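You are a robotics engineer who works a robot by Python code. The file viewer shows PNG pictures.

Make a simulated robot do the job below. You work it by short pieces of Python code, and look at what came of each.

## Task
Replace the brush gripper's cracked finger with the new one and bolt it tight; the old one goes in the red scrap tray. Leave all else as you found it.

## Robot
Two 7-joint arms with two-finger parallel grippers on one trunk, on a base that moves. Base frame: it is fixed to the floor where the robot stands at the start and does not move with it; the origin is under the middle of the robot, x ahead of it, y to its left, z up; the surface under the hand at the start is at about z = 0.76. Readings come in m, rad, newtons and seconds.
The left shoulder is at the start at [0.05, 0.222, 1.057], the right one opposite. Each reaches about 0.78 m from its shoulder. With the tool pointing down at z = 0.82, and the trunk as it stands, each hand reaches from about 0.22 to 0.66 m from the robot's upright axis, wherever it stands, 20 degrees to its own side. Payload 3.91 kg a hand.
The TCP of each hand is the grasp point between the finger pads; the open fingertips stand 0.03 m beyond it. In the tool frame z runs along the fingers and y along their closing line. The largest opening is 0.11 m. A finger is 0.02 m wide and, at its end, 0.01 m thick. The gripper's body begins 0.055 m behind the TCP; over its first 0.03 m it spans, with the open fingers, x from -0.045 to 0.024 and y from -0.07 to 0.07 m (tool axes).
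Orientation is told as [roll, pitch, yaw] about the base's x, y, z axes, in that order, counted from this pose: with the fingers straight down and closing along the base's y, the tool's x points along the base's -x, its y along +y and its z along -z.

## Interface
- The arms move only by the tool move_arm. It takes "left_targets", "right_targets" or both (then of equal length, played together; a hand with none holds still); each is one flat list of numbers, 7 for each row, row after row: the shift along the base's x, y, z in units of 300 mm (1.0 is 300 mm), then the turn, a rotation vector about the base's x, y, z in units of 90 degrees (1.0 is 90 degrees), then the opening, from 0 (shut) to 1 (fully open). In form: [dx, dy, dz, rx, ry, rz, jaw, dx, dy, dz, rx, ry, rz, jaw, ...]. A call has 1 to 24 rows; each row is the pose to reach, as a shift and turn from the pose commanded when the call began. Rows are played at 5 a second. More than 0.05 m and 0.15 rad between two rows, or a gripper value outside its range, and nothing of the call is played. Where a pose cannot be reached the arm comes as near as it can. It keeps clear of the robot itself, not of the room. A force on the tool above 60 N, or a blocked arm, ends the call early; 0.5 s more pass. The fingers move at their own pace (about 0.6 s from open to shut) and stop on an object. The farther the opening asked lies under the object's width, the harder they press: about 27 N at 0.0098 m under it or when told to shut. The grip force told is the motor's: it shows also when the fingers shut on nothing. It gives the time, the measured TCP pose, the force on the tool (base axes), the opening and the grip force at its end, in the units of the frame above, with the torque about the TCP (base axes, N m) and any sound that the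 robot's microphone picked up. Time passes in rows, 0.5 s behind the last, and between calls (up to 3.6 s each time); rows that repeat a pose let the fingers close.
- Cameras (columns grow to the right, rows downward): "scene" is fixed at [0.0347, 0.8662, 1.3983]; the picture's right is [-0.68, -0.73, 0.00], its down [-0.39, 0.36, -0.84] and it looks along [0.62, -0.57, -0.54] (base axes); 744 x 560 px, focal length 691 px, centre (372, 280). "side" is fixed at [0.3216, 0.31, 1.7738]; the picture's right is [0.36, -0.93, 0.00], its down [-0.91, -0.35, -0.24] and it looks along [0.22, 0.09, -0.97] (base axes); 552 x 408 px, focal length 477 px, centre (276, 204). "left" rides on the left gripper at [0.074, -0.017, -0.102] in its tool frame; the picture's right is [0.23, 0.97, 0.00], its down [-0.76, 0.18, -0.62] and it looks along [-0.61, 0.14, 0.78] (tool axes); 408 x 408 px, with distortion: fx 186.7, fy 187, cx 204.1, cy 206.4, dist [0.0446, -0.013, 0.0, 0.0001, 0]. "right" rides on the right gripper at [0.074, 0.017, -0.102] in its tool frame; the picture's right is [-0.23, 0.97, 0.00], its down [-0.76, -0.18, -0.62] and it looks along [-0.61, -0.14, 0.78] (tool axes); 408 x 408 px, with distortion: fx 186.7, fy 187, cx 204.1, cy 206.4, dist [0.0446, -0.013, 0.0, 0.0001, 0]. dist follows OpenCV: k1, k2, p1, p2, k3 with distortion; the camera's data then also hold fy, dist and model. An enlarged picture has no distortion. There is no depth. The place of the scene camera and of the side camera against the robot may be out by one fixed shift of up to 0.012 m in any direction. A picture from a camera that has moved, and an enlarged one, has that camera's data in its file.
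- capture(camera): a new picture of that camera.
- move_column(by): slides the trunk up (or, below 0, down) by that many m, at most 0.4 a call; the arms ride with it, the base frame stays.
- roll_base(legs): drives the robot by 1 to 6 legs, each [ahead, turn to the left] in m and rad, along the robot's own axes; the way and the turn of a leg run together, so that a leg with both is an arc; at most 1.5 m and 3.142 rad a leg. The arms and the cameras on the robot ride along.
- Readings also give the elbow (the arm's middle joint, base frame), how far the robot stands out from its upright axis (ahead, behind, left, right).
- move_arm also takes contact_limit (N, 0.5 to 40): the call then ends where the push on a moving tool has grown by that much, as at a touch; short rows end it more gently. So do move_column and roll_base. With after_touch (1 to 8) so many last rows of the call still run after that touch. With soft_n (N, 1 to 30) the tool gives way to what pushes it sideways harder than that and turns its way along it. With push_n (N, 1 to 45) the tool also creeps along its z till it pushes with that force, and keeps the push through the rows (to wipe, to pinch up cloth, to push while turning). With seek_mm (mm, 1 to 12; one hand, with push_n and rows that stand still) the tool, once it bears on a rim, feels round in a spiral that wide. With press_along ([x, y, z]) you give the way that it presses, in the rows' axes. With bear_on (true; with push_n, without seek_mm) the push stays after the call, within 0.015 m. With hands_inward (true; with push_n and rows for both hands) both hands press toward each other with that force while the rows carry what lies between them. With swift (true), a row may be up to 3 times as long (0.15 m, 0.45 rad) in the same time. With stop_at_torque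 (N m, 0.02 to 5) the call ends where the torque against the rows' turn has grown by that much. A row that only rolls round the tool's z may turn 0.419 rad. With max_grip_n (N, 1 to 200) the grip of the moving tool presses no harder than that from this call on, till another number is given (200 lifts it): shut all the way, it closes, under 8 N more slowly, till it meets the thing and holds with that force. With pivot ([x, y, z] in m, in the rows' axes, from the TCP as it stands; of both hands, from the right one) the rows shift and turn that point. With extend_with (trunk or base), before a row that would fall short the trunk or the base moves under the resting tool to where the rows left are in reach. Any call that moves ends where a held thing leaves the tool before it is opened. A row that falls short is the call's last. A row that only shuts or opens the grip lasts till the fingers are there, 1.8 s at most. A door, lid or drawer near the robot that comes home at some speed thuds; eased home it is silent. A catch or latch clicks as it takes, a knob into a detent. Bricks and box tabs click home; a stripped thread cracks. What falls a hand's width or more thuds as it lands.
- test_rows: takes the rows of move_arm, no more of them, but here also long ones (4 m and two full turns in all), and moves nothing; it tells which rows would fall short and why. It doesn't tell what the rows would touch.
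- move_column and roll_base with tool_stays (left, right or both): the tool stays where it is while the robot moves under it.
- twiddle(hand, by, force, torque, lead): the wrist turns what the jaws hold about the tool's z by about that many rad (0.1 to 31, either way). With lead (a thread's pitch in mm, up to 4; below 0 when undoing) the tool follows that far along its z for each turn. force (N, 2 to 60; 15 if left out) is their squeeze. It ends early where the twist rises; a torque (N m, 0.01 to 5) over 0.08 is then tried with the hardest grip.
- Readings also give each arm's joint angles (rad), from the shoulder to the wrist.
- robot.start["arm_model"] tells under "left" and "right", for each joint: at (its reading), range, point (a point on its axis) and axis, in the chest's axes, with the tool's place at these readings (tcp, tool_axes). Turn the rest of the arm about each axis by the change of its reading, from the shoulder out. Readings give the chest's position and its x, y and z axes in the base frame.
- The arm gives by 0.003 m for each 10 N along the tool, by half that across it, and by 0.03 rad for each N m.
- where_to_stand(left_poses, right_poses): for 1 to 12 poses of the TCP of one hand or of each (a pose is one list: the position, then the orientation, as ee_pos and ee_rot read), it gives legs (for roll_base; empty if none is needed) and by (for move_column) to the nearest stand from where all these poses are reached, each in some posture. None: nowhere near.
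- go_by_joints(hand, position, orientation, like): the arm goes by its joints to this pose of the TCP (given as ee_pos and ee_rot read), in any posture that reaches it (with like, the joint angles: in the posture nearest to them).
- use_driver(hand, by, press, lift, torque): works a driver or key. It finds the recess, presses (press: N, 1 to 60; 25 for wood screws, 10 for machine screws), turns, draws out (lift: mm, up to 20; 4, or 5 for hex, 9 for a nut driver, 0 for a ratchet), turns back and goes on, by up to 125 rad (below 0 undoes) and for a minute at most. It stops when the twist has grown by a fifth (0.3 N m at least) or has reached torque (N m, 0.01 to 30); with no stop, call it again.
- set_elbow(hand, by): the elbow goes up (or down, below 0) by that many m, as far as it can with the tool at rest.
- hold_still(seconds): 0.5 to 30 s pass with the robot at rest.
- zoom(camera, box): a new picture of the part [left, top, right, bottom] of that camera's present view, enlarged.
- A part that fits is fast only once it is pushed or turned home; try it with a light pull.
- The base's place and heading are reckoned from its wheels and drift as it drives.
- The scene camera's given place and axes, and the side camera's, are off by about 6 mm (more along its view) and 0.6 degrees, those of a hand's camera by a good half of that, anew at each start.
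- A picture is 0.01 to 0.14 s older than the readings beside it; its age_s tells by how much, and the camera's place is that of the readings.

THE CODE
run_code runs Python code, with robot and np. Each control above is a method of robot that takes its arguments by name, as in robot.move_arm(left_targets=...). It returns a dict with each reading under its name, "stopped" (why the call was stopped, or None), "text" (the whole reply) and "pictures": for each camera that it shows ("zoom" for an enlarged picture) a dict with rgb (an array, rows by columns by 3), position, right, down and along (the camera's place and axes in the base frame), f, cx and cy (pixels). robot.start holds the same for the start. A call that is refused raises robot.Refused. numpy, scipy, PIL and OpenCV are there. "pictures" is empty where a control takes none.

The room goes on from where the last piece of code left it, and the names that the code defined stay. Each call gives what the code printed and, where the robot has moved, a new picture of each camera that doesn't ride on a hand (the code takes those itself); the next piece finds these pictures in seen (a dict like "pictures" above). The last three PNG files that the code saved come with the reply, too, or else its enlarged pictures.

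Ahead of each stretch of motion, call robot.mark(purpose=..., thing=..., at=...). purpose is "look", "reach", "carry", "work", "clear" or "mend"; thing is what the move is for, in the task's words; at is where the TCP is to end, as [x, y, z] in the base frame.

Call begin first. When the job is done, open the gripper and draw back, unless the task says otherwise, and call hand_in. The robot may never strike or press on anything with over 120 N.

Request:
begin()

```text
The code runs in /workdir/runs/start0.
time_s: 0.0
left_ee_pos: [0.4614, 0.3179, 0.9614]
left_ee_rot: [0.0, -0.001, 0.001]
left_wrist_force: [-1.2, -0.2, -0.7]
left_ft_torque: [0.01, 0.01, -0.08]
left_grip_width: 0.11
left_grip_force: 0.1
left_joint angles: [1.709, 1.016, -1.452, 1.62, -1.485, 1.801, -2.522]
left_elbow: [0.2238, 0.465, 1.082]
right_ee_pos: [0.4649, -0.0184, 1.0448]
right_ee_rot: [-0.001, -0.002, 0.001]
right_wrist_force: [0.5, -0.3, 0.1]
right_ft_torque: [-0.03, 0.01, -0.03]
right_grip_width: 0.1099
right_grip_force: 0.0
right_joint angles: [1.772, 0.166, -1.25, 1.267, -1.48, 1.963, -1.988]
right_elbow: [0.3367, -0.2522, 1.1243]
trunk travel left (down, up): [-0.299, 0.183]
robot x, y, heading: [0.0014, -0.0026, 0.006]
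stands out: [0.51, 0.293, 0.529, 0.322]
chest position: [-0.0007, 0.0002, 1.0579]
chest axes: [[1.0, 0.0, 0.0], [0.0, 1.0, 0.0], [0.0, 0.0, 1.0]]
at 0 s; pictures: scene, side
```

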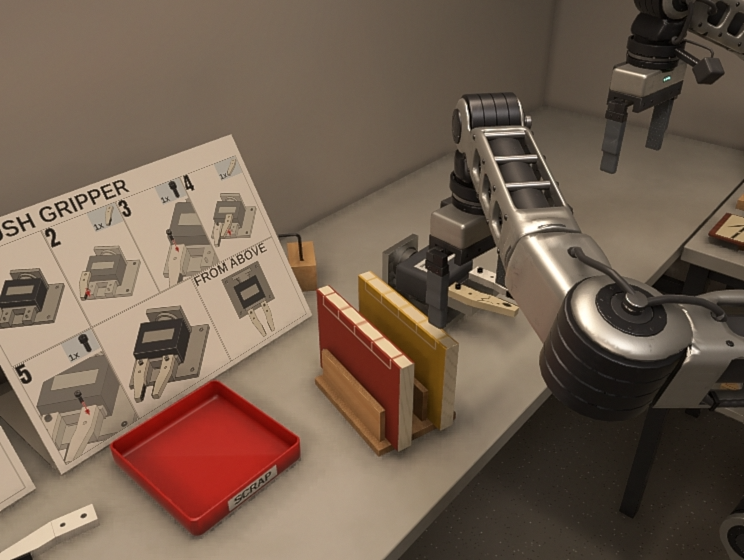

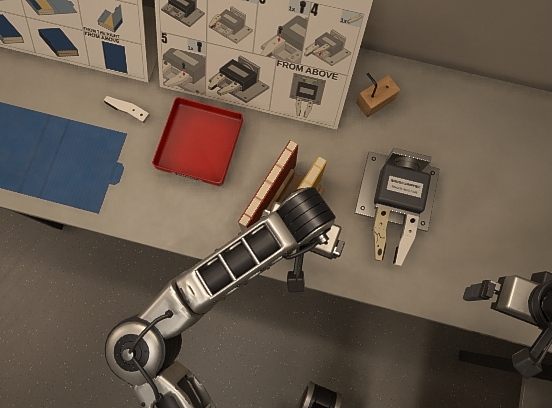

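```python
from PIL import Image
import cv2
def sv(p,name):
    Image.fromarray(np.asarray(p['rgb']).astype(np.uint8)).save(name)
def zm(cam,box,name):
    r=robot.zoom(camera=cam,box=box); p=r['pictures']['zoom']; sv(p,name); return p
print(robot.start.keys())
p=zm('scene',[0,130,320,480],'a.png'); print({k:v for k,v in p.items() if k!='rgb'}, p['rgb'].shape)
p=zm('side',[345,135,460,275],'b.png')
p=zm('side',[145,0,375,135],'c.png')
```

```text
dict_keys(['stopped', 'text', 'time_s', 'left_ee_pos', 'left_ee_rot', 'left_wrist_force', 'left_ft_torque', 'left_grip_width', 'left_grip_force', 'left_joint angles', 'left_elbow', 'right_ee_pos', 'right_ee_rot', 'right_wrist_force', 'right_ft_torque', 'right_grip_width', 'right_grip_force', 'right_joint angles', 'right_elbow', 'trunk travel left (down, up)', 'robot x, y, heading', 'stands out', 'chest position', 'chest axes', 'pictures', 'arm_model'])
{'position': array([0.0347, 0.8662, 1.3983]), 'right': array([-0.6786, -0.7345,  0.    ]), 'down': array([-0.3949,  0.3649, -0.8431]), 'along': array([ 0.6193, -0.5722, -0.5377]), 'f': 1106.2, 'cx': 595.2, 'cy': 240.0, 'age_s': 0.114} (560, 744, 3)
at 0 s; pictures: a.png, b.png, c.png
```

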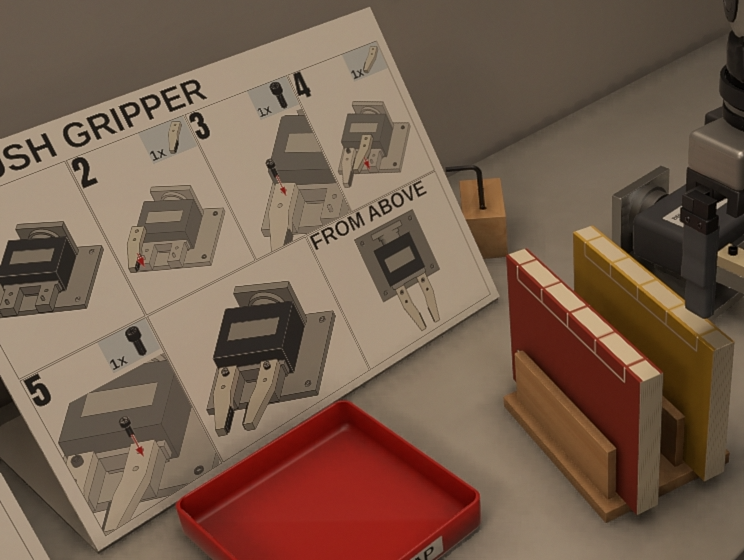

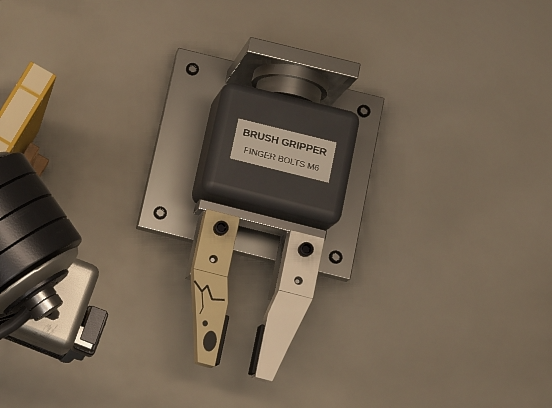

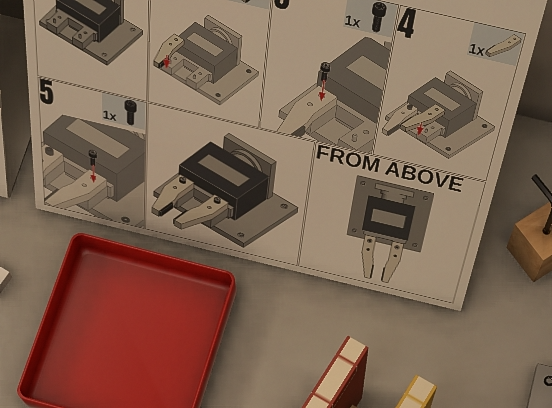

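```python
p=zm('side',[345,60,415,125],'a.png')
p=zm('side',[90,80,160,135],'b.png')
p=zm('side',[360,195,430,270],'c.png')
```

```text
at 0 s; pictures: a.png, b.png, c.png
```

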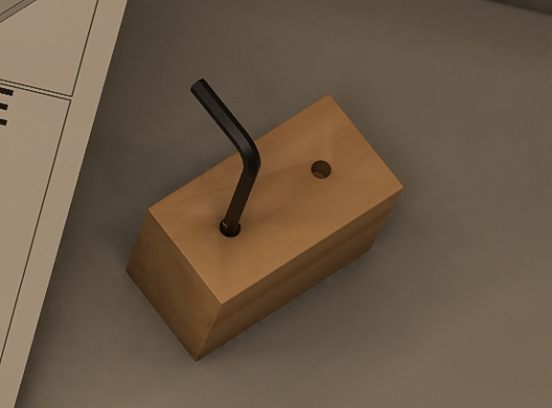

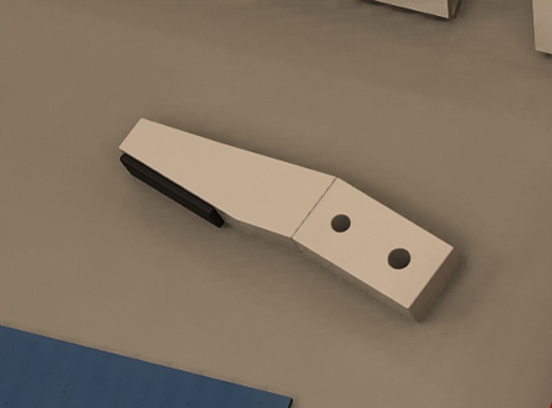

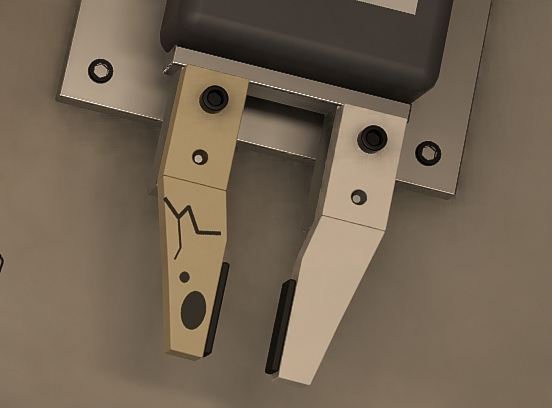

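```python
p=zm('scene',[250,215,350,300],'a.png')
p=zm('scene',[0,480,120,560],'b.png')
p=zm('scene',[420,240,540,340],'c.png')
```

```text
at 0 s; pictures: a.png, b.png, c.png
```

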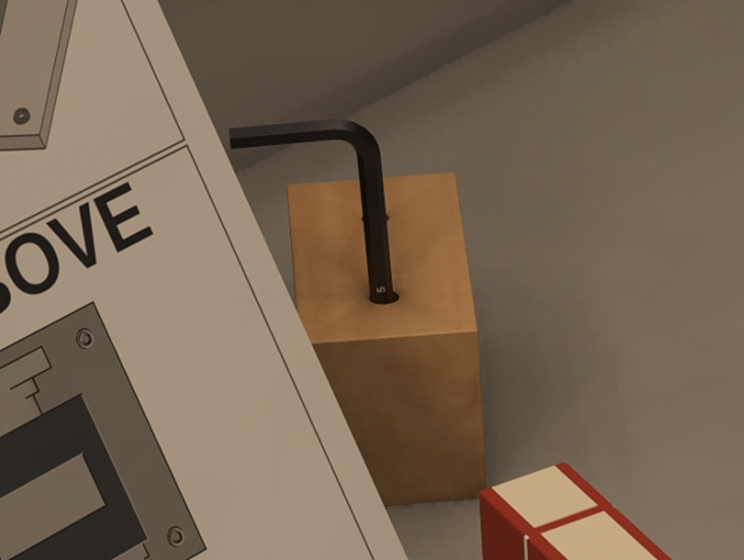

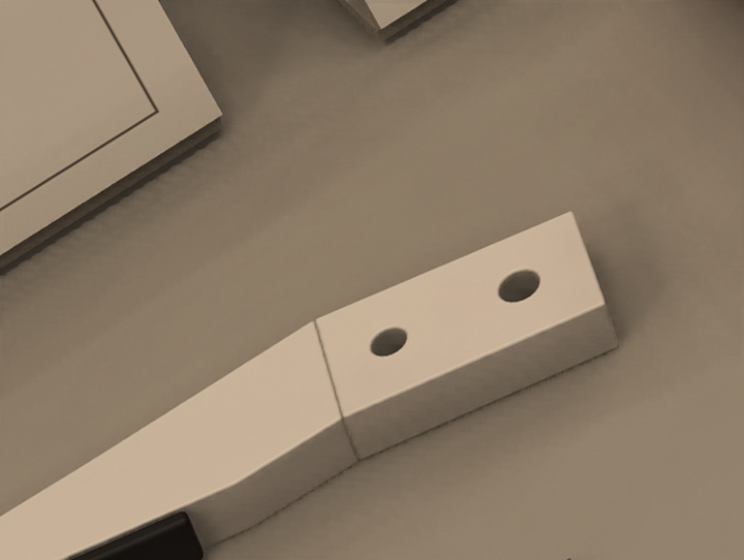

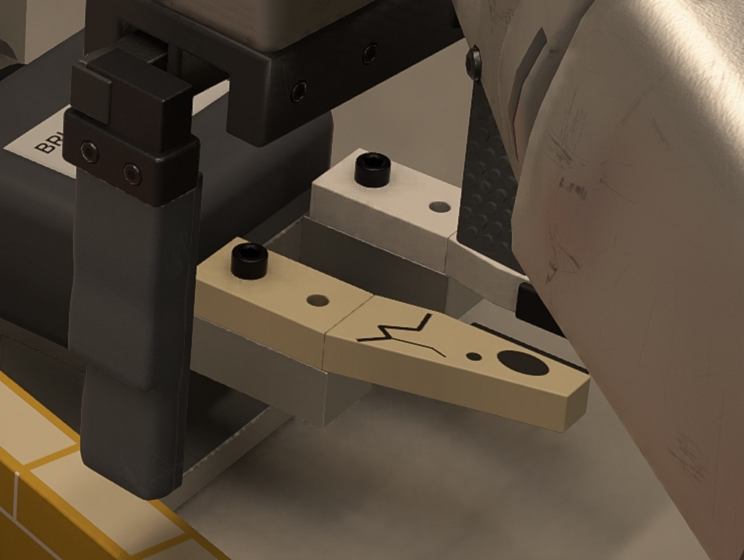

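```python
def cap(cam,name=None):
    p=robot.capture(camera=cam)['pictures'][cam]
    if name: sv(p,name)
    return p
pl=cap('left','a.png'); pr=cap('right','b.png')
print({k:v for k,v in pl.items() if k!='rgb'})
print(robot.start['arm_model'])
p=zm('scene',[0,160,260,400],'c.png')
```

```text
{'position': array([0.3877, 0.2998, 1.0626]), 'right': array([-0.2283,  0.9736,  0.0024]), 'down': array([0.762 , 0.1771, 0.6229]), 'along': array([ 0.606 ,  0.1441, -0.7823]), 'f': 186.7, 'cx': 204.1, 'cy': 206.4, 'fy': 187.0, 'dist': array([ 0.0446, -0.013 ,  0.    ,  0.0001,  0.    ]), 'model': 'radial', 'age_s': 0.132}
{'left': {'at': [1.7078, 1.01543, -1.45211, 1.62001, -1.4851, 1.8017, -2.52165], 'range': [[-1.15192, 2.96706], [-0.40143, 2.56563], [-2.56563, 2.56563], [0.03491, 2.51327], [-2.86234, 2.86234], [-2.00713, 2.00713], [-3.00197, 3.00197]], 'point': [[0.05, 0.1578, 0.0], [0.05, 0.2222, 0.0], [0.0966, 0.2981, 0.0064], [0.2218, 0.4646, 0.0261], [0.3061, 0.4291, 0.0488], [0.4614, 0.3185, 0.0936], [0.4614, 0.3185, 0.0386]], 'axis': [[0.0, -1.0, 0.0], [-0.1366, 0.0, 0.9906], [-0.5223, -0.8497, -0.072], [0.2353, -0.0625, -0.9699], [-0.793, 0.5646, -0.2288], [0.58, 0.8146, 0.0], [0.0, 0.0, 1.0]], 'slides': [False, False, False, False, False, False, False], 'tcp': [0.4614, 0.3185, -0.0964], 'tool_axes': [[-1.0, -0.0011, 0.0], [-0.0011, 1.0, 0.0], [0.0, 0.0, -1.0]]}, 'right': {'at': [1.77203, 0.16493, -1.25, 1.26763, -1.47917, 1.96419, -1.98845], 'range': [[-1.15192, 2.96706], [-0.40143, 2.56563], [-2.56563, 2.56563], [0.03491, 2.51327], [-2.86234, 2.86234], [-2.00713, 2.00713], [-3.00197, 3.00197]], 'point': [[0.05, -0.1578, 0.0], [0.05, -0.2222, 0.0], [0.1363, -0.2369, 0.0176], [0.3394, -0.2524, 0.0655], [0.3918, -0.1833, 0.1026], [0.4651, -0.0179, 0.1777], [0.4652, -0.018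, 0.1227]], 'axis': [[0.0, -1.0, 0.0], [0.1999, 0.0, -0.9798], [0.9665, -0.1643, 0.1972], [-0.2404, -0.3111, 0.9195], [0.3741, 0.8444, 0.3835], [-0.9139, 0.4059, -0.0022], [0.0021, -0.0007, -1.0]], 'slides': [False, False, False, False, False, False, False], 'tcp': [0.4655, -0.0181, -0.0123], 'tool_axes': [[-1.0, 0.0002, -0.0021], [0.0002, 1.0, -0.0007], [0.0021, -0.0007, -1.0]]}}
at 0 s; pictures: a.png, b.png, c.png
```

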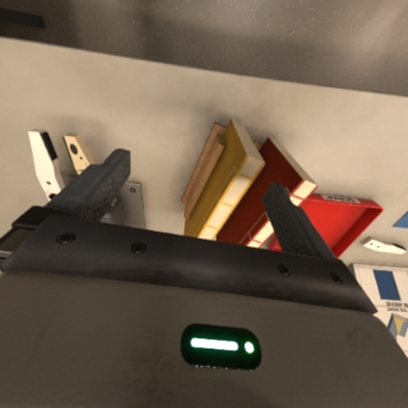

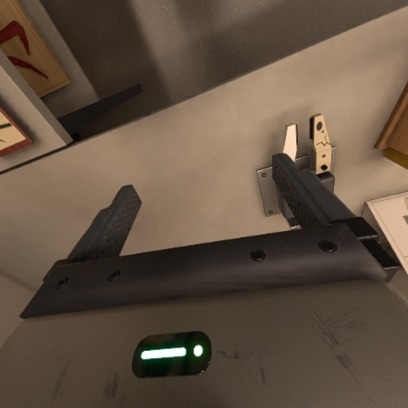

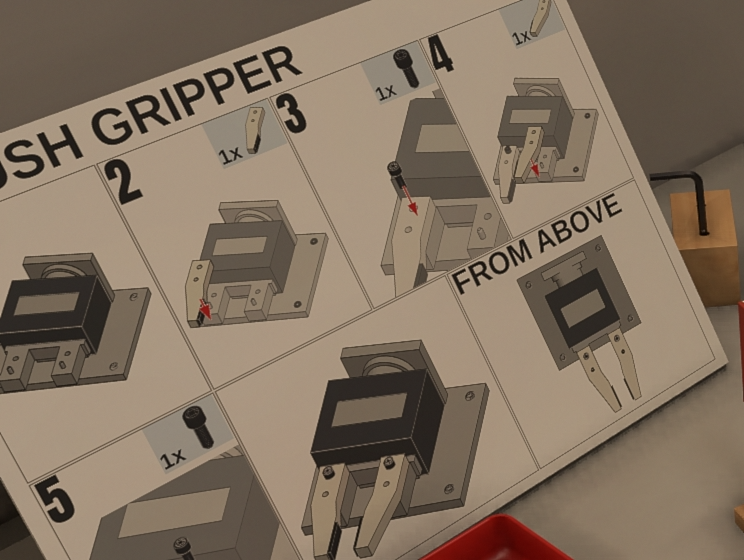

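```python
from scipy.spatial.transform import Rotation as Ro
np.set_printoptions(precision=4,suppress=True,linewidth=160)
def ray(p,uv):
    u,v=uv
    if 'dist' in p and p.get('dist') is not None and np.any(p['dist']):
        K=np.array([[p['f'],0,p['cx']],[0,p.get('fy',p['f']),p['cy']],[0,0,1.]])
        x,y=cv2.undistortPoints(np.array([[[u,v]]],float),K,np.array(p['dist'],float))[0,0]
    else:
        x=(u-p['cx'])/p['f']; y=(v-p['cy'])/p.get('fy',p['f'])
    d=np.array(p['along'])+x*np.array(p['right'])+y*np.array(p['down'])
    return np.array(p['position'],float),d/np.linalg.norm(d)
def tri(*obs):
    A=np.zeros((3,3));b=np.zeros(3);rs=[ray(p,uv) for p,uv in obs]
    for o,d in rs:
        M=np.eye(3)-np.outer(d,d);A+=M;b+=M@o
    X=np.linalg.solve(A,b)
    return X,[round(float(np.linalg.norm(np.cross(X-o,d))),4) for o,d in rs]
def onz(p,uv,z):
    o,d=ray(p,uv); return o+d*(z-o[2])/d[2]
def proj(p,X):
    v=np.array(X)-np.array(p['position']); z=v@p['along']; x=v@p['right']/z; y=v@p['down']/z
    if p.get('dist') is not None:
        k=p['dist']; r2=x*x+y*y; s=1+k[0]*r2+k[1]*r2*r2; x*=s;y*=s
    return np.array([p['cx']+p['f']*x,p['cy']+p.get('fy',p['f'])*y])
def zq(cam,box): return robot.zoom(camera=cam,box=box)['pictures']['zoom']
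sK=zq('side',[345,60,415,125]); sN=zq('side',[90,80,160,135]); sG=zq('side',[360,195,430,270])
cK=zq('scene',[250,215,350,300]); cN=zq('scene',[0,480,120,560]); cG=zq('scene',[420,240,540,340])
for n,o in dict(keyhole=((sK,(230,228)),(cK,(384,297))),hole2=((sK,(321,169)),(cK,(375,217))),keyend=((sK,(197,85)),(cK,(231,138))),
  keybend=((sK,(252,157)),(cK,(361,137))),
  blkA=((sK,(149,208)),(cK,(297,344))),blkB=((sK,(222,304)),(cK,(477,331))),blkC=((sK,(403,187)),(cK,(455,173))),blkD=((sK,(330,96)),(cK,(288,184))),blkBb=((sK,(197,361)),(cK,(486,498))),
  nbolt=((sN,(399,258)),(cN,(519,285))),ndow=((sN,(341,223)),(cN,(389,341))),nc1=((sN,(453,248)),(cN,(572,212))),nc2=((sN,(409,308)),(cN,(605,303))),nc2b=((sN,(418,322)),(cN,(618,346))),nk1=((sN,(336,177)),(cN,(315,321))),nk2=((sN,(292,238)),(cN,(343,418))),
  bolt=((sG,(213,98)),(cG,(249,252))),dow=((sG,(200,157)),(cG,(318,300))),bolt2=((sG,(373,138)),(cG,(372,161))),dow2=((sG,(359,197)),(cG,(440,207))),
  ok1=((sG,(164,175)),(cG,(325,334))),ok2=((sG,(226,190)),(cG,(374,295))),otip1=((sG,(168,351)),(cG,(568,398))),otip2=((sG,(201,358)),(cG,(590,376))),oc2=((sG,(249,81)),(cG,(238,237)))).items():
    print(n,*tri(*o))
p=zm('right',[240,100,350,230],'a.png'); rG0=p
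p=zm('left',[10,115,150,235],'b.png'); lG0=p
p=zm('scene',[0,260,140,340],'c.png')
```

```text
keyhole [0.8436 0.2829 0.808 ] [0.0038, 0.0038]
hole2 [0.8764 0.2602 0.8086] [0.0037, 0.0037]
keyend [0.8635 0.3113 0.8564] [0.0035, 0.0035]
keybend [0.8457 0.2853 0.8543] [0.0039, 0.0039]
blkA [0.8412 0.3119 0.8072] [0.0036, 0.0036]
blkB [0.8149 0.2762 0.8081] [0.0041, 0.0041]
blkC [0.8797 0.2312 0.8094] [0.0039, 0.0039]
blkD [0.905  0.2663 0.8088] [0.0032, 0.0032]
blkBb [0.8159 0.2757 0.7576] [0.0045, 0.0045]
nbolt [0.6344 0.7592 0.7593] [0.0049, 0.0049]
ndow [0.6389 0.7813 0.7587] [0.0048, 0.0048]
nc1 [0.6435 0.7452 0.7594] [0.0048, 0.0048]
nc2 [0.6205 0.7495 0.759 ] [0.005, 0.005]
nc2b [0.6205 0.7498 0.7474] [0.0052, 0.0052]
nk1 [0.6524 0.7893 0.7585] [0.0048, 0.0048]
nk2 [0.6291 0.7936 0.7578] [0.0048, 0.0048]
bolt [0.5925 0.1816 0.8337] [0.0054, 0.0054]
dow [0.571  0.1781 0.8271] [0.0057, 0.0057]
bolt2 [0.5994 0.122  0.8343] [0.0052, 0.0052]
dow2 [0.5777 0.1188 0.8278] [0.0057, 0.0057]
ok1 [0.5599 0.1883 0.8265] [0.0057, 0.0057]
ok2 [0.5626 0.1652 0.827 ] [0.0057, 0.0057]
otip1 [0.4978 0.1665 0.8274] [0.006, 0.006]
otip2 [0.4998 0.1545 0.8276] [0.0059, 0.0059]
oc2 [0.6056 0.1703 0.8273] [0.0052, 0.0052]
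at 0 s; pictures: a.png, b.png, c.png
```

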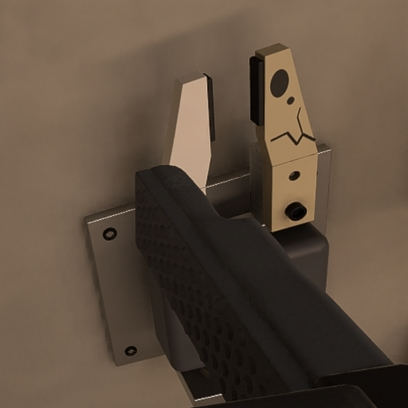

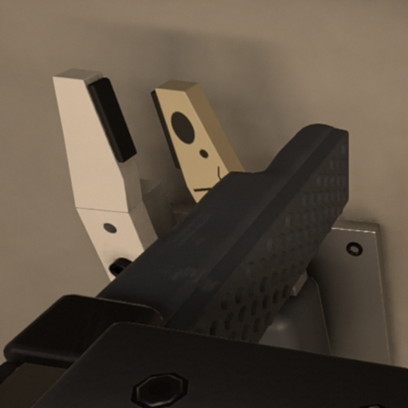

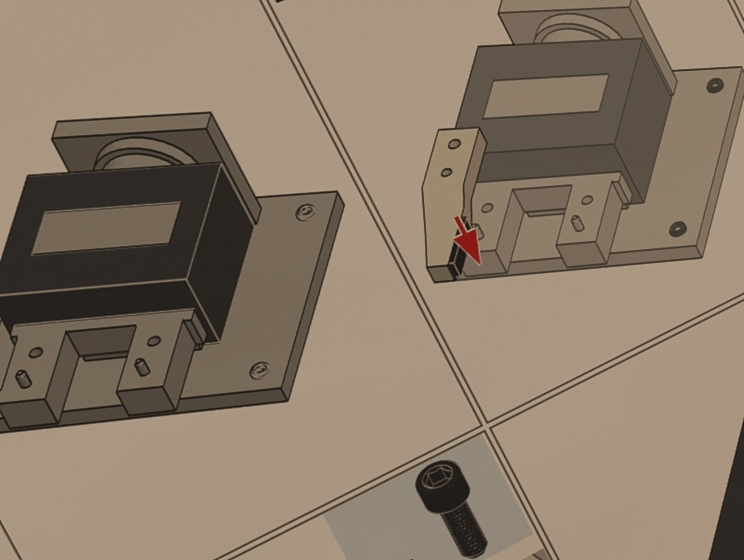

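```python
cR=zm('scene',[580,85,700,185],'a.png')
sR=zm('side',[455,260,535,325],'b.png')
sL=zm('side',[290,210,370,275],'c.png')
def toolR(rot): return Ro.from_euler('xyz',rot).as_matrix()@np.diag([-1.,1,-1])
S=robot.start
for h,ps in (('right',(cR,sR,rG0)),('left',(cG,sL,lG0))):
    R=toolR(S[h+'_ee_rot']);t=np.array(S[h+'_ee_pos'])
    for p in ps:
        print(h,[ (x,y,proj(p,t+R@np.array([x,y,0.03])).round(0).tolist()) for x in(-.01,.01) for y in (-.065,-.055,.055,.065)])
```

```text
right [(-0.01, -0.065, [381.0, 345.0]), (-0.01, -0.055, [362.0, 355.0]), (-0.01, 0.055, [132.0, 470.0]), (-0.01, 0.065, [110.0, 481.0]), (0.01, -0.065, [452.0, 367.0]), (0.01, -0.055, [433.0, 377.0]), (0.01, 0.055, [205.0, 494.0]), (0.01, 0.065, [183.0, 506.0])]
right [(-0.01, -0.065, [617.0, 379.0]), (-0.01, -0.055, [578.0, 364.0]), (-0.01, 0.055, [145.0, 200.0]), (-0.01, 0.065, [106.0, 185.0]), (0.01, -0.065, [598.0, 457.0]), (0.01, -0.055, [558.0, 442.0]), (0.01, 0.055, [123.0, 276.0]), (0.01, 0.065, [84.0, 262.0])]
right [(-0.01, -0.065, [-301.0, 315.0]), (-0.01, -0.055, [-267.0, 308.0]), (-0.01, 0.055, [143.0, 226.0]), (-0.01, 0.065, [185.0, 218.0]), (0.01, -0.065, [-336.0, 254.0]), (0.01, -0.055, [-300.0, 247.0]), (0.01, 0.055, [143.0, 150.0]), (0.01, 0.065, [189.0, 140.0])]
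left [(-0.01, -0.065, [451.0, 212.0]), (-0.01, -0.055, [423.0, 229.0]), (-0.01, 0.055, [85.0, 422.0]), (-0.01, 0.065, [52.0, 442.0]), (0.01, -0.065, [522.0, 248.0]), (0.01, -0.055, [494.0, 264.0]), (0.01, 0.055, [157.0, 464.0]), (0.01, 0.065, [123.0, 484.0])]
left [(-0.01, -0.065, [317.0, 262.0]), (-0.01, -0.055, [284.0, 249.0]), (-0.01, 0.055, [-79.0, 111.0]), (-0.01, 0.065, [-111.0, 99.0]), (0.01, -0.065, [294.0, 328.0]), (0.01, -0.055, [260.0, 315.0]), (0.01, 0.055, [-104.0, 176.0]), (0.01, 0.065, [-137.0, 163.0])]
left [(-0.01, -0.065, [319.0, 197.0]), (-0.01, -0.055, [358.0, 204.0]), (-0.01, 0.055, [748.0, 280.0]), (-0.01, 0.065, [780.0, 286.0]), (0.01, -0.065, [315.0, 123.0]), (0.01, -0.055, [358.0, 133.0]), (0.01, 0.055, [780.0, 222.0]), (0.01, 0.065, [814.0, 229.0])]
at 0 s; pictures: a.png, b.png, c.png
```

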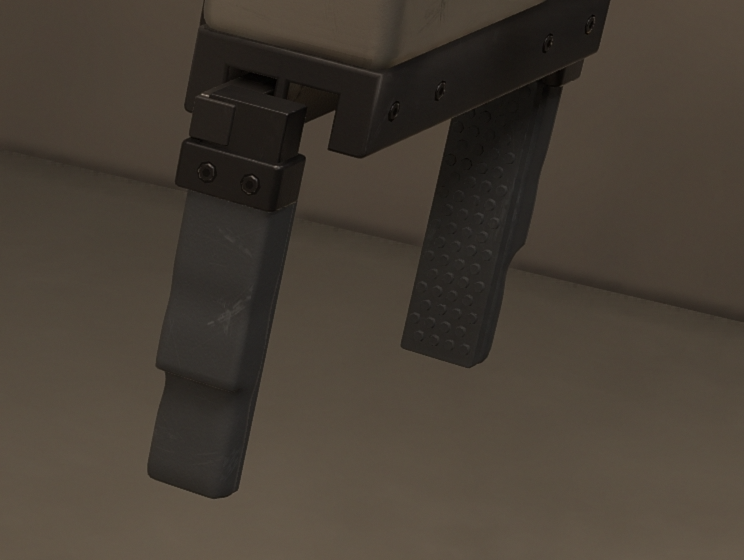

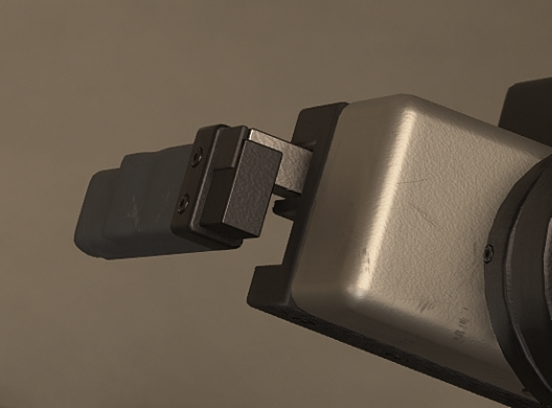

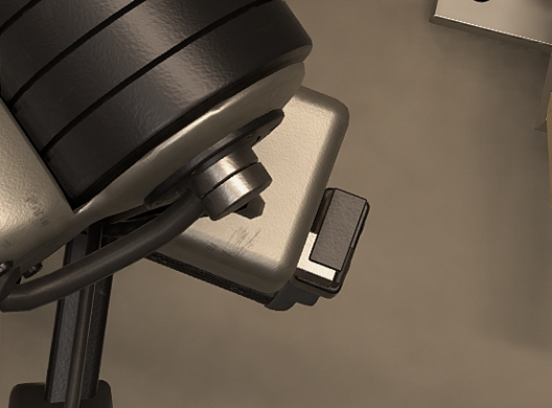

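```python
sT=zm('side',[140,85,350,240],'a.png')
cT=zm('scene',[100,260,480,545],'b.png')
sB=zm('side',[300,0,480,135],'c.png')
```

```text
at 0 s; pictures: a.png, b.png, c.png
```

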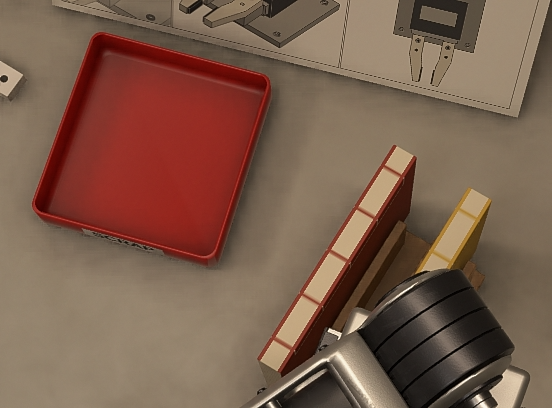

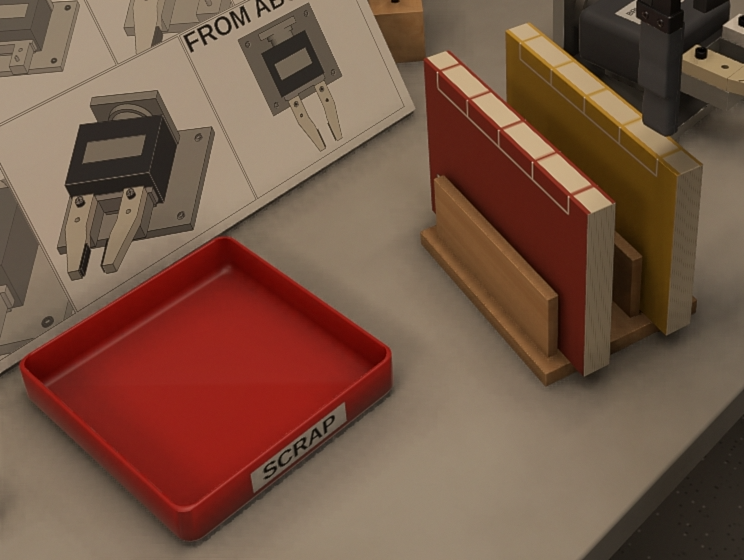

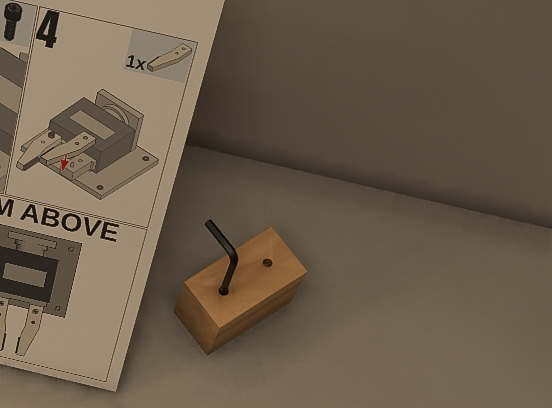

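```python
lT=zm('left',[255,160,408,313],'a.png')
lB=zm('left',[170,105,330,265],'b.png')
rF=zm('right',[70,165,170,265],'c.png')
```

```text
at 0 s; pictures: a.png, b.png, c.png
```

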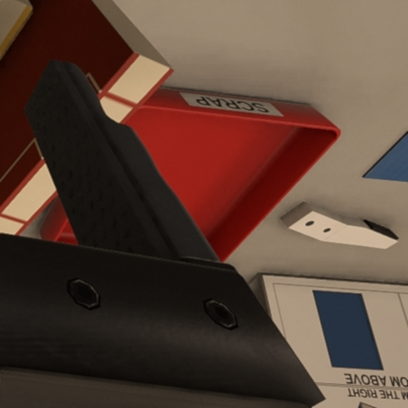

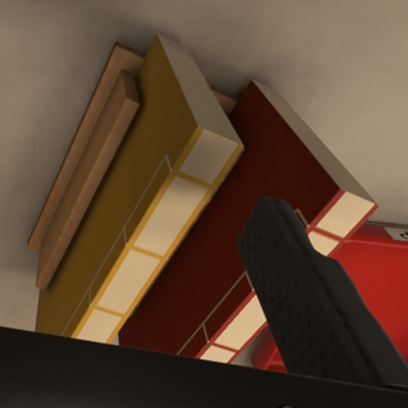

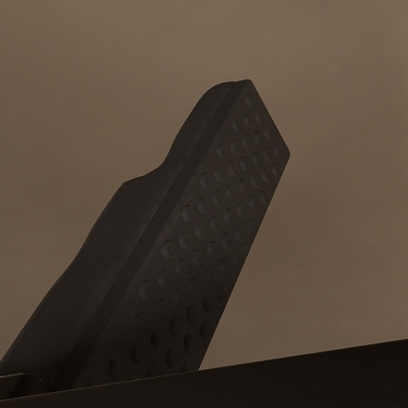

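```python
from scipy.optimize import least_squares
CAL={c:np.zeros(6) for c in('scene','side','left','right')}
def cor(p,cal=None):
    c=(cal or CAL)[p['cam']]
    R=np.stack([p['right'],p['down'],p['along']],1); U,_,Vt=np.linalg.svd(R);R=U@Vt
    R2=R@Ro.from_rotvec(c[3:]).as_matrix()
    q=dict(p);q['position']=np.array(p['position'])+R@c[:3];q['right'],q['down'],q['along']=R2.T
    return q
for cam,ps in dict(scene=(cK,cN,cG,cR,cT),side=(sK,sN,sG,sR,sL,sT,sB),left=(lG0,lT,lB),right=(rG0,rF)).items():
    for p in ps:p['cam']=cam
c0=dict(S['pictures']['scene'],cam='scene');s0=dict(S['pictures']['side'],cam='side')
OBS=dict(keyhole=[(sK,(230,228)),(cK,(384,297))],hole2=[(sK,(321,169)),(cK,(375,217))],keyend=[(sK,(197,85)),(cK,(231,138))],
  keybend=[(sK,(252,157)),(cK,(361,137))],
  blkB=[(sK,(222,304)),(cK,(477,331))],blkC=[(sK,(403,187)),(cK,(455,173))],blkD=[(sK,(330,96)),(cK,(288,184))],blkBb=[(sK,(197,361)),(cK,(486,498))],
  nbolt=[(sN,(399,258)),(cN,(519,285)),(lT,(310,223))],ndow=[(sN,(341,223)),(cN,(389,341)),(lT,(326.5,230))],nc1=[(sN,(453,248)),(cN,(572,212)),(lT,(289,227.5))],nc2=[(sN,(409,308)),(cN,(605,303)),(lT,(313,210.5))],nc2b=[(sN,(418,322)),(cN,(618,346)),(lT,(304,202))],nk1=[(sN,(336,177)),(cN,(315,321))],nk2=[(sN,(292,238)),(cN,(343,418))],
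  ntip1=[(sN,(142,118)),(lT,(385,249))],ntip2=[(sN,(119,149)),(lT,(398,241))],
  bolt=[(sG,(213,98)),(cG,(249,252)),(rG0,(297,213.5))],dow=[(sG,(200,157)),(cG,(318,300)),(rG0,(294.5,176))],bolt2=[(sG,(373,138)),(cG,(372,161))],dow2=[(sG,(359,197)),(cG,(440,207)),(lG0,(110,228))],
  ok1=[(sG,(164,175)),(cG,(325,334)),(rG0,(317.5,153))],ok2=[(sG,(226,190)),(cG,(374,295)),(rG0,(272,165))],otip1=[(sG,(168,351)),(cG,(568,398)),(rG0,(288,50)),(lG0,(186,91))],otip2=[(sG,(201,358)),(cG,(590,376)),(rG0,(265,56)),(lG0,(155,89))],oc2=[(sG,(249,81)),(cG,(238,237)),(rG0,(271.5,232))],oc1=[(sG,(186,65)),(rG0,(314.5,221))],
  gtip1=[(sG,(310,385)),(rG0,(181,82)),(lG0,(52,78))],gtip2=[(sG,(279,377)),(rG0,(206,76)),(lG0,(84,80))],gk1=[(sG,(385,231)),(lG0,(76,208))],gk2=[(sG,(322,215)),(lG0,(128,211))],
  plb=[(sG,(428,153)),(rG0,(110,234))],pla=[(sG,(101,70)),(lG0,(354,249))],
  rbk1=[(sT,(395,144)),(cT,(425,59))],rbk2=[(sT,(416,155)),(cT,(449,50))],rbk3=[(sT,(258,359)),(cT,(588,214)),(lB,(378,206))],rbk4=[(sT,(280,373)),(cT,(615,202)),(lB,(342,189))],
  ybk1=[(sT,(470,187)),(cT,(506,31))],ybk2=[(sT,(492,199)),(cT,(529,23))],ybk3=[(cT,(678,174)),(lB,(244,146))],ybk4=[(cT,(703,163)),(lB,(200,127))],
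  brd=[(sT,(517,117)),(cT,(414,111))])
def tp(r,h,v): return np.array(r[h+'_ee_pos'])+toolR(r[h+'_ee_rot'])@np.array(v)
GCP=[(cR,(401,348),tp(S,'right',(-.01,-.055,.03))),(cR,(470,368),tp(S,'right',(.01,-.055,.03))),(cR,(145,479),tp(S,'right',(-.01,.065,.03))),(cR,(218,502),tp(S,'right',(.01,.065,.03))),
 (cG,(79,462),tp(S,'left',(-.01,.065,.03))),(cG,(150,503),tp(S,'left',(.01,.065,.03))),(sR,(92,172),tp(S,'right',(-.01,.065,.03))),(sR,(71,248),tp(S,'right',(.01,.065,.03))),
 (rG0,(135,243),tp(S,'right',(-.01,.055,.03))),(rG0,(135,168),tp(S,'right',(.01,.055,.03))),(rF,(250,77),tp(S,'right',(.01,-.055,.03))),(rF,(291,154),tp(S,'right',(-.01,-.055,.03))),
 (lG0,(349,200),tp(S,'left',(-.01,-.055,.03))),(lG0,(349,129),tp(S,'left',(.01,-.055,.03))),(lT,(50,59),tp(S,'left',(.01,.055,.03))),(lT,(25,110),tp(S,'left',(-.01,.055,.03)))]
LEVEL=[['blkBb','nc2b'],['keyhole','hole2','blkB','blkC','blkD'],['nbolt','ndow','nc1','nc2','nk1','nk2','ntip1','ntip2'],['dow','dow2','ok1','ok2','otip1','otip2','oc1','oc2','gtip1','gtip2','gk1','gk2'],['bolt','bolt2'],['pla','plb'],['rbk1','rbk2','rbk3','rbk4']]
def BA():
    global CAL,P
    names=list(OBS);cams=list(CAL)
    x0=np.concatenate([CAL[c] for c in cams]+[tri(*[(cor(p),uv) for p,uv in OBS[n]])[0] for n in names])
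    def un(x): return {c:x[6*i:6*i+6] for i,c in enumerate(cams)},{n:x[24+3*i:27+3*i] for i,n in enumerate(names)}
    def res(x,v=False):
        cal,pts=un(x);r=[];cc={}
        def C(p):
            if id(p) not in cc: cc[id(p)]=cor(p,cal)
            return cc[id(p)]
        for n in names:
            for p,uv in OBS[n]:
                e=proj(C(p),pts[n])-uv;r+=list(e/1.0)
                if v and np.abs(e).max()>2: print(n,p['cam'],e)
        for p,uv,X in GCP:
            e=proj(C(p),X)-uv;r+=list(e/2.)
            if v: print('gcp',p['cam'],e)
        for L in LEVEL:
            z=np.array([pts[n][2] for n in L]);r+=list((z-z.mean())/0.0003)
        for c in cams:
            f=c in('scene','side');r+=list(cal[c][:3]/(0.009 if f else 0.003))+list(cal[c][3:]/(0.01 if f else 0.006))
        return np.array(r)
    s=least_squares(res,x0,x_scale=0.001,loss='soft_l1',f_scale=2);res(s.x,True)
    CAL,P=un(s.x)
BA()
for c in CAL:print(c,CAL[c])
for n in P:print(n,P[n])
```

```text
otip1 right [ 1.7064 -3.2786]
gtip1 right [0.6849 2.5527]
gcp scene [-2.0506 -0.8128]
gcp scene [1.1821 0.8775]
gcp scene [ 0.5754 -1.183 ]
gcp scene [1.7612 0.8648]
gcp scene [-0.2673 -1.3504]
gcp scene [1.7705 1.0145]
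gcp side [ 0.3808 -0.5737]
gcp side [-0.8751 -0.6712]
gcp right [-0.1759 -0.2171]
gcp right [-0.7391  0.1809]
gcp right [-0.6378 -0.9468]
gcp right [1.166  0.5562]
gcp left [1.3133 2.0475]
gcp left [1.137 0.919]
gcp left [ 0.7488 -1.3351]
gcp left [-1.9542 -0.2396]
scene [-0.0023 -0.007   0.0126 -0.0045 -0.0026  0.0044]
side [ 0.0029  0.0058 -0.0007  0.0015 -0.0002 -0.0043]
left [ 0.0022  0.0006  0.0005  0.0034 -0.0008 -0.0066]
right [ 0.0015 -0.0033 -0.0004  0.0038  0.0026 -0.0026]
keyhole [0.8445 0.2825 0.8081]
hole2 [0.8777 0.2597 0.8082]
keyend [0.864  0.3108 0.8565]
keybend [0.8466 0.2847 0.8539]
blkB [0.8159 0.2757 0.8081]
blkC [0.8815 0.2305 0.8082]
blkD [0.9063 0.2658 0.8082]
blkBb [0.817  0.2753 0.7578]
nbolt [0.6303 0.7548 0.7696]
ndow [0.6344 0.7764 0.7695]
nc1 [0.6394 0.741  0.7696]
nc2 [0.6164 0.7452 0.7695]
nc2b [0.6166 0.7455 0.7579]
nk1 [0.6475 0.7843 0.7696]
nk2 [0.6244 0.7885 0.7694]
ntip1 [0.6437 0.8488 0.7695]
ntip2 [0.6317 0.8507 0.7695]
bolt [0.5957 0.1798 0.8316]
dow [0.5739 0.1768 0.8256]
bolt2 [0.6029 0.1203 0.8316]
dow2 [0.5811 0.1171 0.8254]
ok1 [0.5625 0.1873 0.8254]
ok2 [0.5654 0.164  0.8255]
otip1 [0.5016 0.1643 0.8252]
otip2 [0.5033 0.1527 0.8256]
oc2 [0.6086 0.169  0.8255]
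oc1 [0.6058 0.1929 0.8256]
gtip1 [0.5082 0.1126 0.8255]
gtip2 [0.5068 0.1244 0.8254]
gk1 [0.5726 0.1043 0.8255]
gk2 [0.5695 0.1277 0.8254]
plb [0.6235 0.0862 0.7696]
pla [0.6082 0.2168 0.7695]
rbk1 [0.6473 0.4042 0.9008]
rbk2 [0.6446 0.3862 0.9009]
rbk3 [0.4604 0.4366 0.9008]
rbk4 [0.4568 0.4184 0.9009]
ybk1 [0.6368 0.3411 0.8999]
ybk2 [0.6338 0.3227 0.9   ]
ybk3 [0.4488 0.3739 0.9019]
ybk4 [0.4456 0.3557 0.9023]
brd [0.7623 0.331  0.7614]
at 0 s; pictures: none, as the robot has not moved
```

```python
ZT=0.7578
print('edge',[onz(cor(s0),uv,ZT) for uv in((0,206),(200,262),(400,313),(520,345))],[onz(cor(c0),uv,ZT) for uv in((385,560),(545,390))])
# board right edge: plane from side, ray from scene
o,d1=ray(cor(sB),(117,391));_,d2=ray(cor(sB),(224,0));n=np.cross(d1,d2)
oc,dc=ray(cor(c0),(232,135));print('board top',oc+dc*((o-oc)@n)/(dc@n))
print('board bl',onz(cor(s0),(160,88),0.761))
print('tray',[tri((cor(sT),a),(cor(cT),b)) for a,b in(((97,34),(20,366)),((270,78),(224,237)),((215,259),(392,354)),((34,211),(188,512)))])
print('wall',onz(cor(sB),(186,146),ZT),onz(cor(sB),(550,226),ZT))
sH=zm('side',[365,150,445,225],'a.png');sH['cam']='side'
cH=zm('scene',[370,220,490,320],'b.png');cH['cam']='scene'
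p=zm('scene',[480,330,744,560],'c.png')
d=np.radians
Rp=[[0.8445,0.2825,0.85,0,0,d(55)],[0.8445,0.2825,0.93,0,0,d(55)],[0.5957,0.18,0.92,0,0,d(7)],[0.5957,0.18,0.855,0,0,d(7)]]
Lp=[[0.636,0.785,0.79,0,0,d(-100.6)],[0.565,0.176,0.845,0,0,d(7)],[0.64,0.59,0.80,0,0,d(-50)],[0.6,0.4,0.98,0,0,d(-20)]]
print(robot.where_to_stand(left_poses=Lp,right_poses=Rp)['text'])
print(robot.where_to_stand(right_poses=Rp)['text'])
print(robot.where_to_stand(left_poses=Lp)['text'])
print(robot.where_to_stand(left_poses=Lp+Rp[:3],right_poses=Rp[2:])['text'])
```

```text
edge [array([0.3255, 0.9561, 0.7578]), array([0.373 , 0.4999, 0.7578]), array([0.4277, 0.0713, 0.7578]), array([ 0.4565, -0.1765,  0.7578])] [array([0.3707, 0.5447, 0.7578]), array([0.4123, 0.2026, 0.7578])]
board top [0.9072 0.3481 1.0242]
board bl [0.7095 0.7477 0.761 ]
tray [(array([0.6922, 0.6918, 0.7845]), [0.0, 0.0]), (array([0.7082, 0.5376, 0.786 ]), [0.0001, 0.0001]), (array([0.5446, 0.5193, 0.7844]), [0.0006, 0.0006]), (array([0.5266, 0.6734, 0.787 ]), [0.0004, 0.0004])]
wall [0.9793 0.3487 0.7578] [1.017  0.0627 0.7578]
legs: None
by: None
legs: [[0.0, 0.927], [0.375, 0.0], [0.0, -0.403]]
by: 0.0
legs: [[0.0, 0.927], [0.375, 0.0], [0.0, -0.927]]
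by: 0.0
legs: [[0.0, 0.785], [0.3182, 0.0], [0.0, -1.047]]
by: 0.0
at 0 s; pictures: scene, side, a.png, b.png, c.png
```

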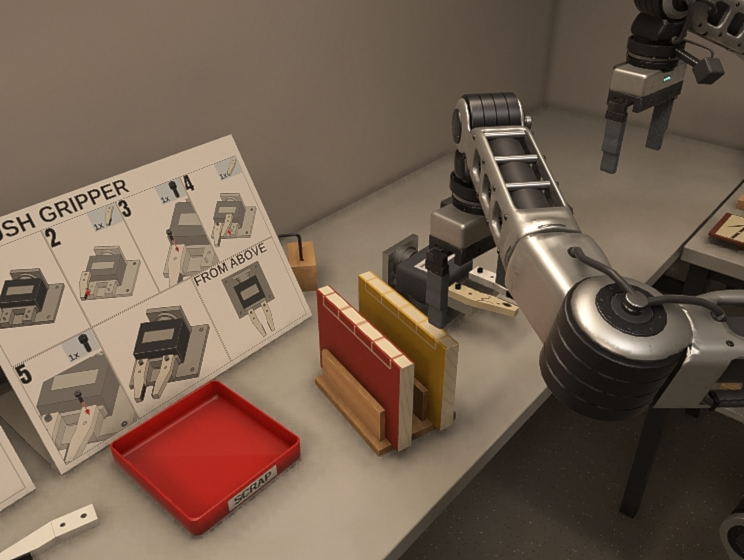

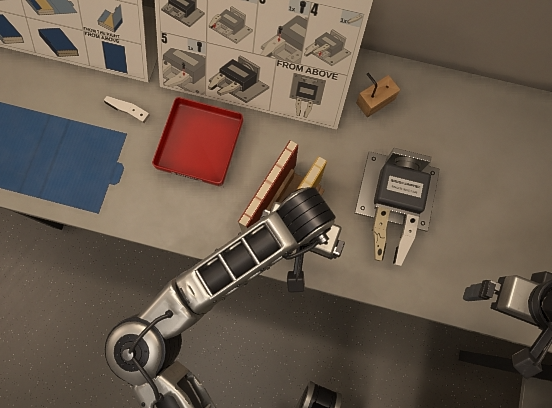

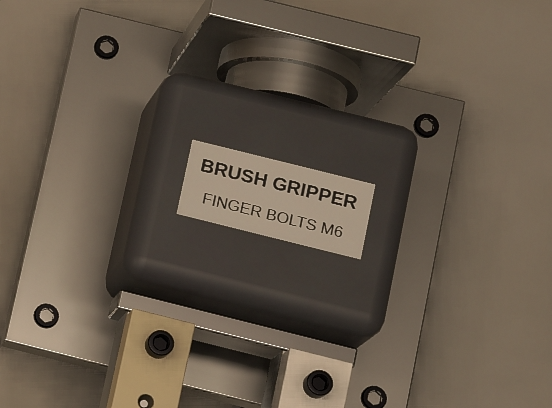

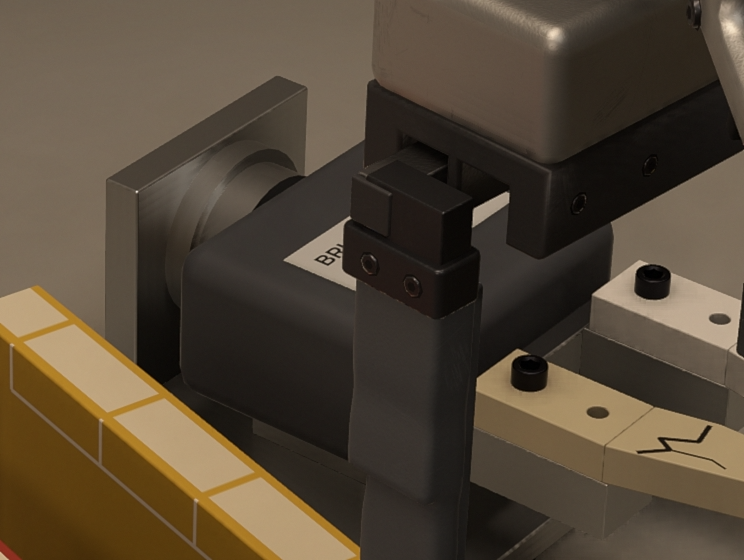

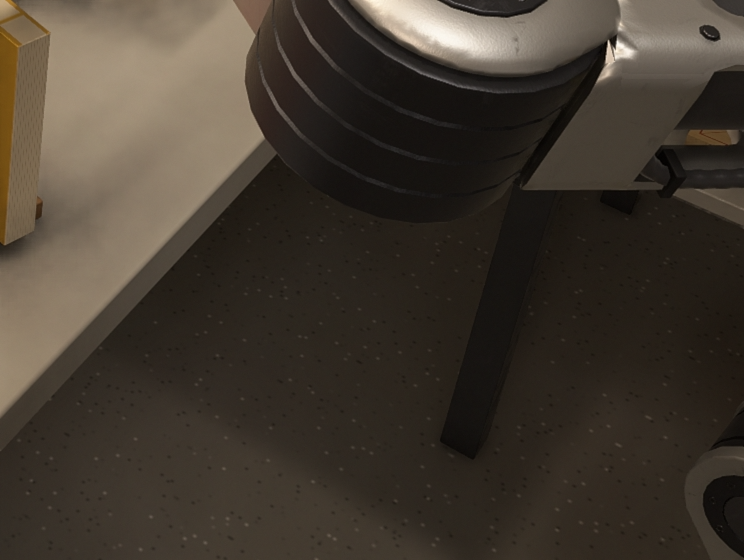

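```python
def br(p,name,g=0.6):
    a=(255*(np.asarray(p['rgb'])/255.)**g).astype(np.uint8);Image.fromarray(a).save(name)
s1=zq('side',[220,290,552,408]);s1['cam']='side';br(s1,'a.png')
c1=zq('scene',[620,440,744,560]);c1['cam']='scene';br(c1,'b.png')
s2=zq('side',[280,360,360,408]);s2['cam']='side';br(s2,'c.png')
print('label',tri((cor(sH),(191,140)),(cor(cH),(284,260))),'flange',tri((cor(sH),(419,37)),(cor(cH),(279,75))))
print('leg',onz(cor(c0),(630,515),0))
```

```text
label (array([0.6733, 0.194 , 0.8354]), [0.0001, 0.0001]) flange (array([0.7414, 0.1268, 0.8409]), [0.0003, 0.0003])
leg [ 0.4375 -0.3496  0.    ]
at 0 s; pictures: a.png, b.png, c.png
```

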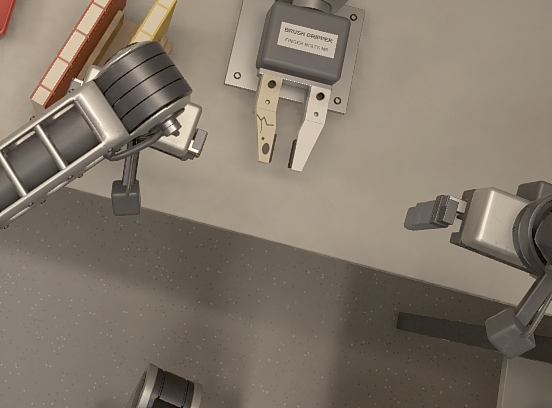

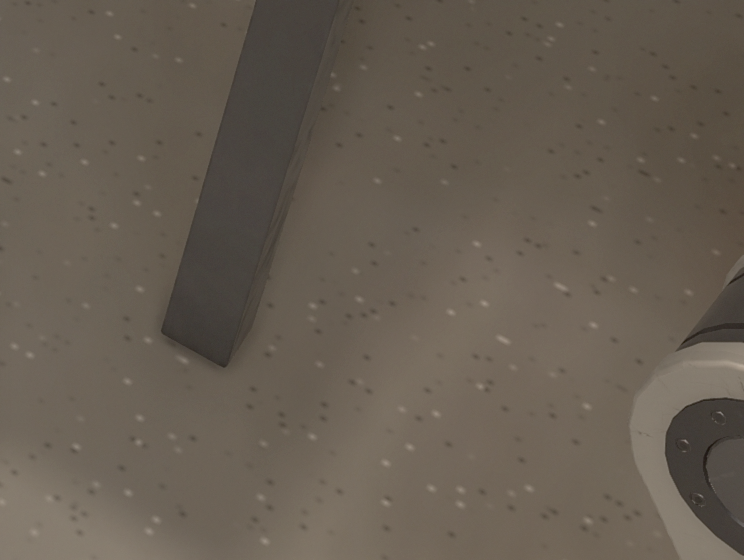

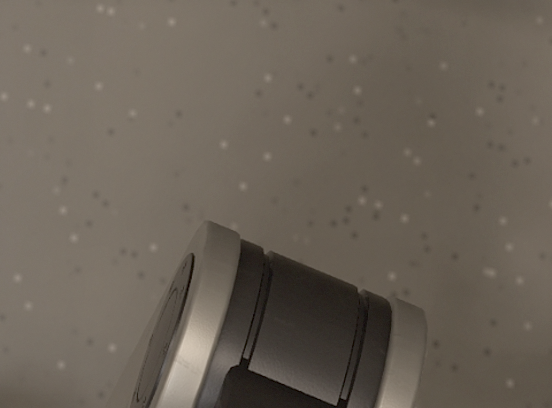

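```python
print('knee',tri((cor(c1),(765,485)),(cor(s2),(160,360))))
for z in(0.55,0.6,0.65,0.7):print(onz(cor(s2),(207,220),z),onz(cor(s2),(425,310),z),onz(cor(c1),(632,420),z))
print(S['text'])
AM=S['arm_model']
def fk(h,q,allp=False):
    m=AM[h];R=np.eye(3);t=np.zeros(3);pts=[]
    for i in range(7):
        p=np.array(m['point'][i]);a=np.array(m['axis'][i]);a=a/np.linalg.norm(a)
        pts.append(R@p+t)
        Ri=Ro.from_rotvec(a*(q[i]-m['at'][i])).as_matrix()
        t=t+R@(p-Ri@p);R=R@Ri
    X=R@np.array(m['tcp'])+t;RR=R@np.array(m['tool_axes']).T
    return (X,RR,pts) if allp else (X,RR)
for h in('left','right'):
    for e in(0.035,0.3,0.6,1.0):
        q=np.array(AM[h]['at']);q[3]=e;X,R,pts=fk(h,q,True);print(h,e,np.linalg.norm(pts[5]-pts[1]))
```

```text
knee (array([0.1565, 0.1814, 0.6772]), [0.0292, 0.0292])
[0.2184 0.177  0.55  ] [0.2184 0.096  0.55  ] [0.1816 0.0546 0.55  ]
[0.2224 0.1822 0.6   ] [0.2224 0.1045 0.6   ] [0.1736 0.102  0.6   ]
[0.2265 0.1875 0.65  ] [0.2265 0.1131 0.65  ] [0.1657 0.1494 0.65  ]
[0.2305 0.1927 0.7   ] [0.2305 0.1216 0.7   ] [0.1577 0.1968 0.7   ]
time_s: 0.0
left_ee_pos: [0.4614, 0.3179, 0.9614]
left_ee_rot: [0.0, -0.001, 0.001]
left_wrist_force: [-1.2, -0.2, -0.7]
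left_ft_torque: [0.01, 0.01, -0.08]
left_grip_width: 0.11
left_grip_force: 0.1
left_joint angles: [1.709, 1.016, -1.452, 1.62, -1.485, 1.801, -2.522]
left_elbow: [0.2238, 0.465, 1.082]
right_ee_pos: [0.4649, -0.0184, 1.0448]
right_ee_rot: [-0.001, -0.002, 0.001]
right_wrist_force: [0.5, -0.3, 0.1]
right_ft_torque: [-0.03, 0.01, -0.03]
right_grip_width: 0.1099
right_grip_force: 0.0
right_joint angles: [1.772, 0.166, -1.25, 1.267, -1.48, 1.963, -1.988]
right_elbow: [0.3367, -0.2522, 1.1243]
trunk travel left (down, up): [-0.299, 0.183]
robot x, y, heading: [0.0014, -0.0026, 0.006]
stands out: [0.51, 0.293, 0.529, 0.322]
chest position: [-0.0007, 0.0002, 1.0579]
chest axes: [[1.0, 0.0, 0.0], [0.0, 1.0, 0.0], [0.0, 0.0, 1.0]]
left 0.035 0.5861295498901392
left 0.3 0.5849281262716118
left 0.6 0.5712049849153533
left 1.0 0.5330538250890072
right 0.035 0.5862545933138916
right 0.3 0.5850442992585947
right 0.6 0.5713085830121701
right 1.0 0.5331369417836356
at 0 s; pictures: none, as the robot has not moved
```

```python
def show(r,h=None):
    global ST
    ST=r
    print('\n'.join(l for l in r['text'].split('\n') if not (h and l.startswith({'left':'right_','right':'left_'}[h])) and not l.startswith(('chest axes','stands out'))))
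robot.mark(purpose='reach',thing='hex key',at=[0.746,0.425,1.02])
r=robot.move_column(by=0.06);print(r['stopped'])
r=robot.roll_base(legs=[[0,0.74],[0.31,0],[0,-0.95]]);show(r)
```

```text
None
time_s: 9.7
left_ee_pos: [0.3261, 0.75, 1.0216]
left_ee_rot: [0.0, -0.002, 0.762]
left_wrist_force: [0.2, 0.3, -0.4]
left_ft_torque: [0.02, 0.04, 0.03]
left_grip_width: 0.11
left_grip_force: 0.1
left_joint angles: [1.71, 1.018, -1.456, 1.621, -1.484, 1.801, -2.522]
left_elbow: [0.0505, 0.6894, 1.1461]
right_ee_pos: [0.5616, 0.5099, 1.1056]
right_ee_rot: [0.0, -0.001, 0.761]
right_wrist_force: [0.5, 0.0, 0.3]
right_ft_torque: [-0.02, 0.0, 0.03]
right_grip_width: 0.1099
right_grip_force: 0.0
right_joint angles: [1.772, 0.164, -1.248, 1.267, -1.48, 1.965, -1.988]
right_elbow: [0.6325, 0.2509, 1.1831]
trunk travel left (down, up): [-0.359, 0.123]
robot x, y, heading: [0.2146, 0.2027, 0.761]
chest position: [0.213, 0.203, 1.1176]
stops so far: 1
stopped in leg 2: the robot was blocked (the scanner: something stands in the base's way); the commanded pose is now the measured one
at 10 s; pictures: scene, side
```

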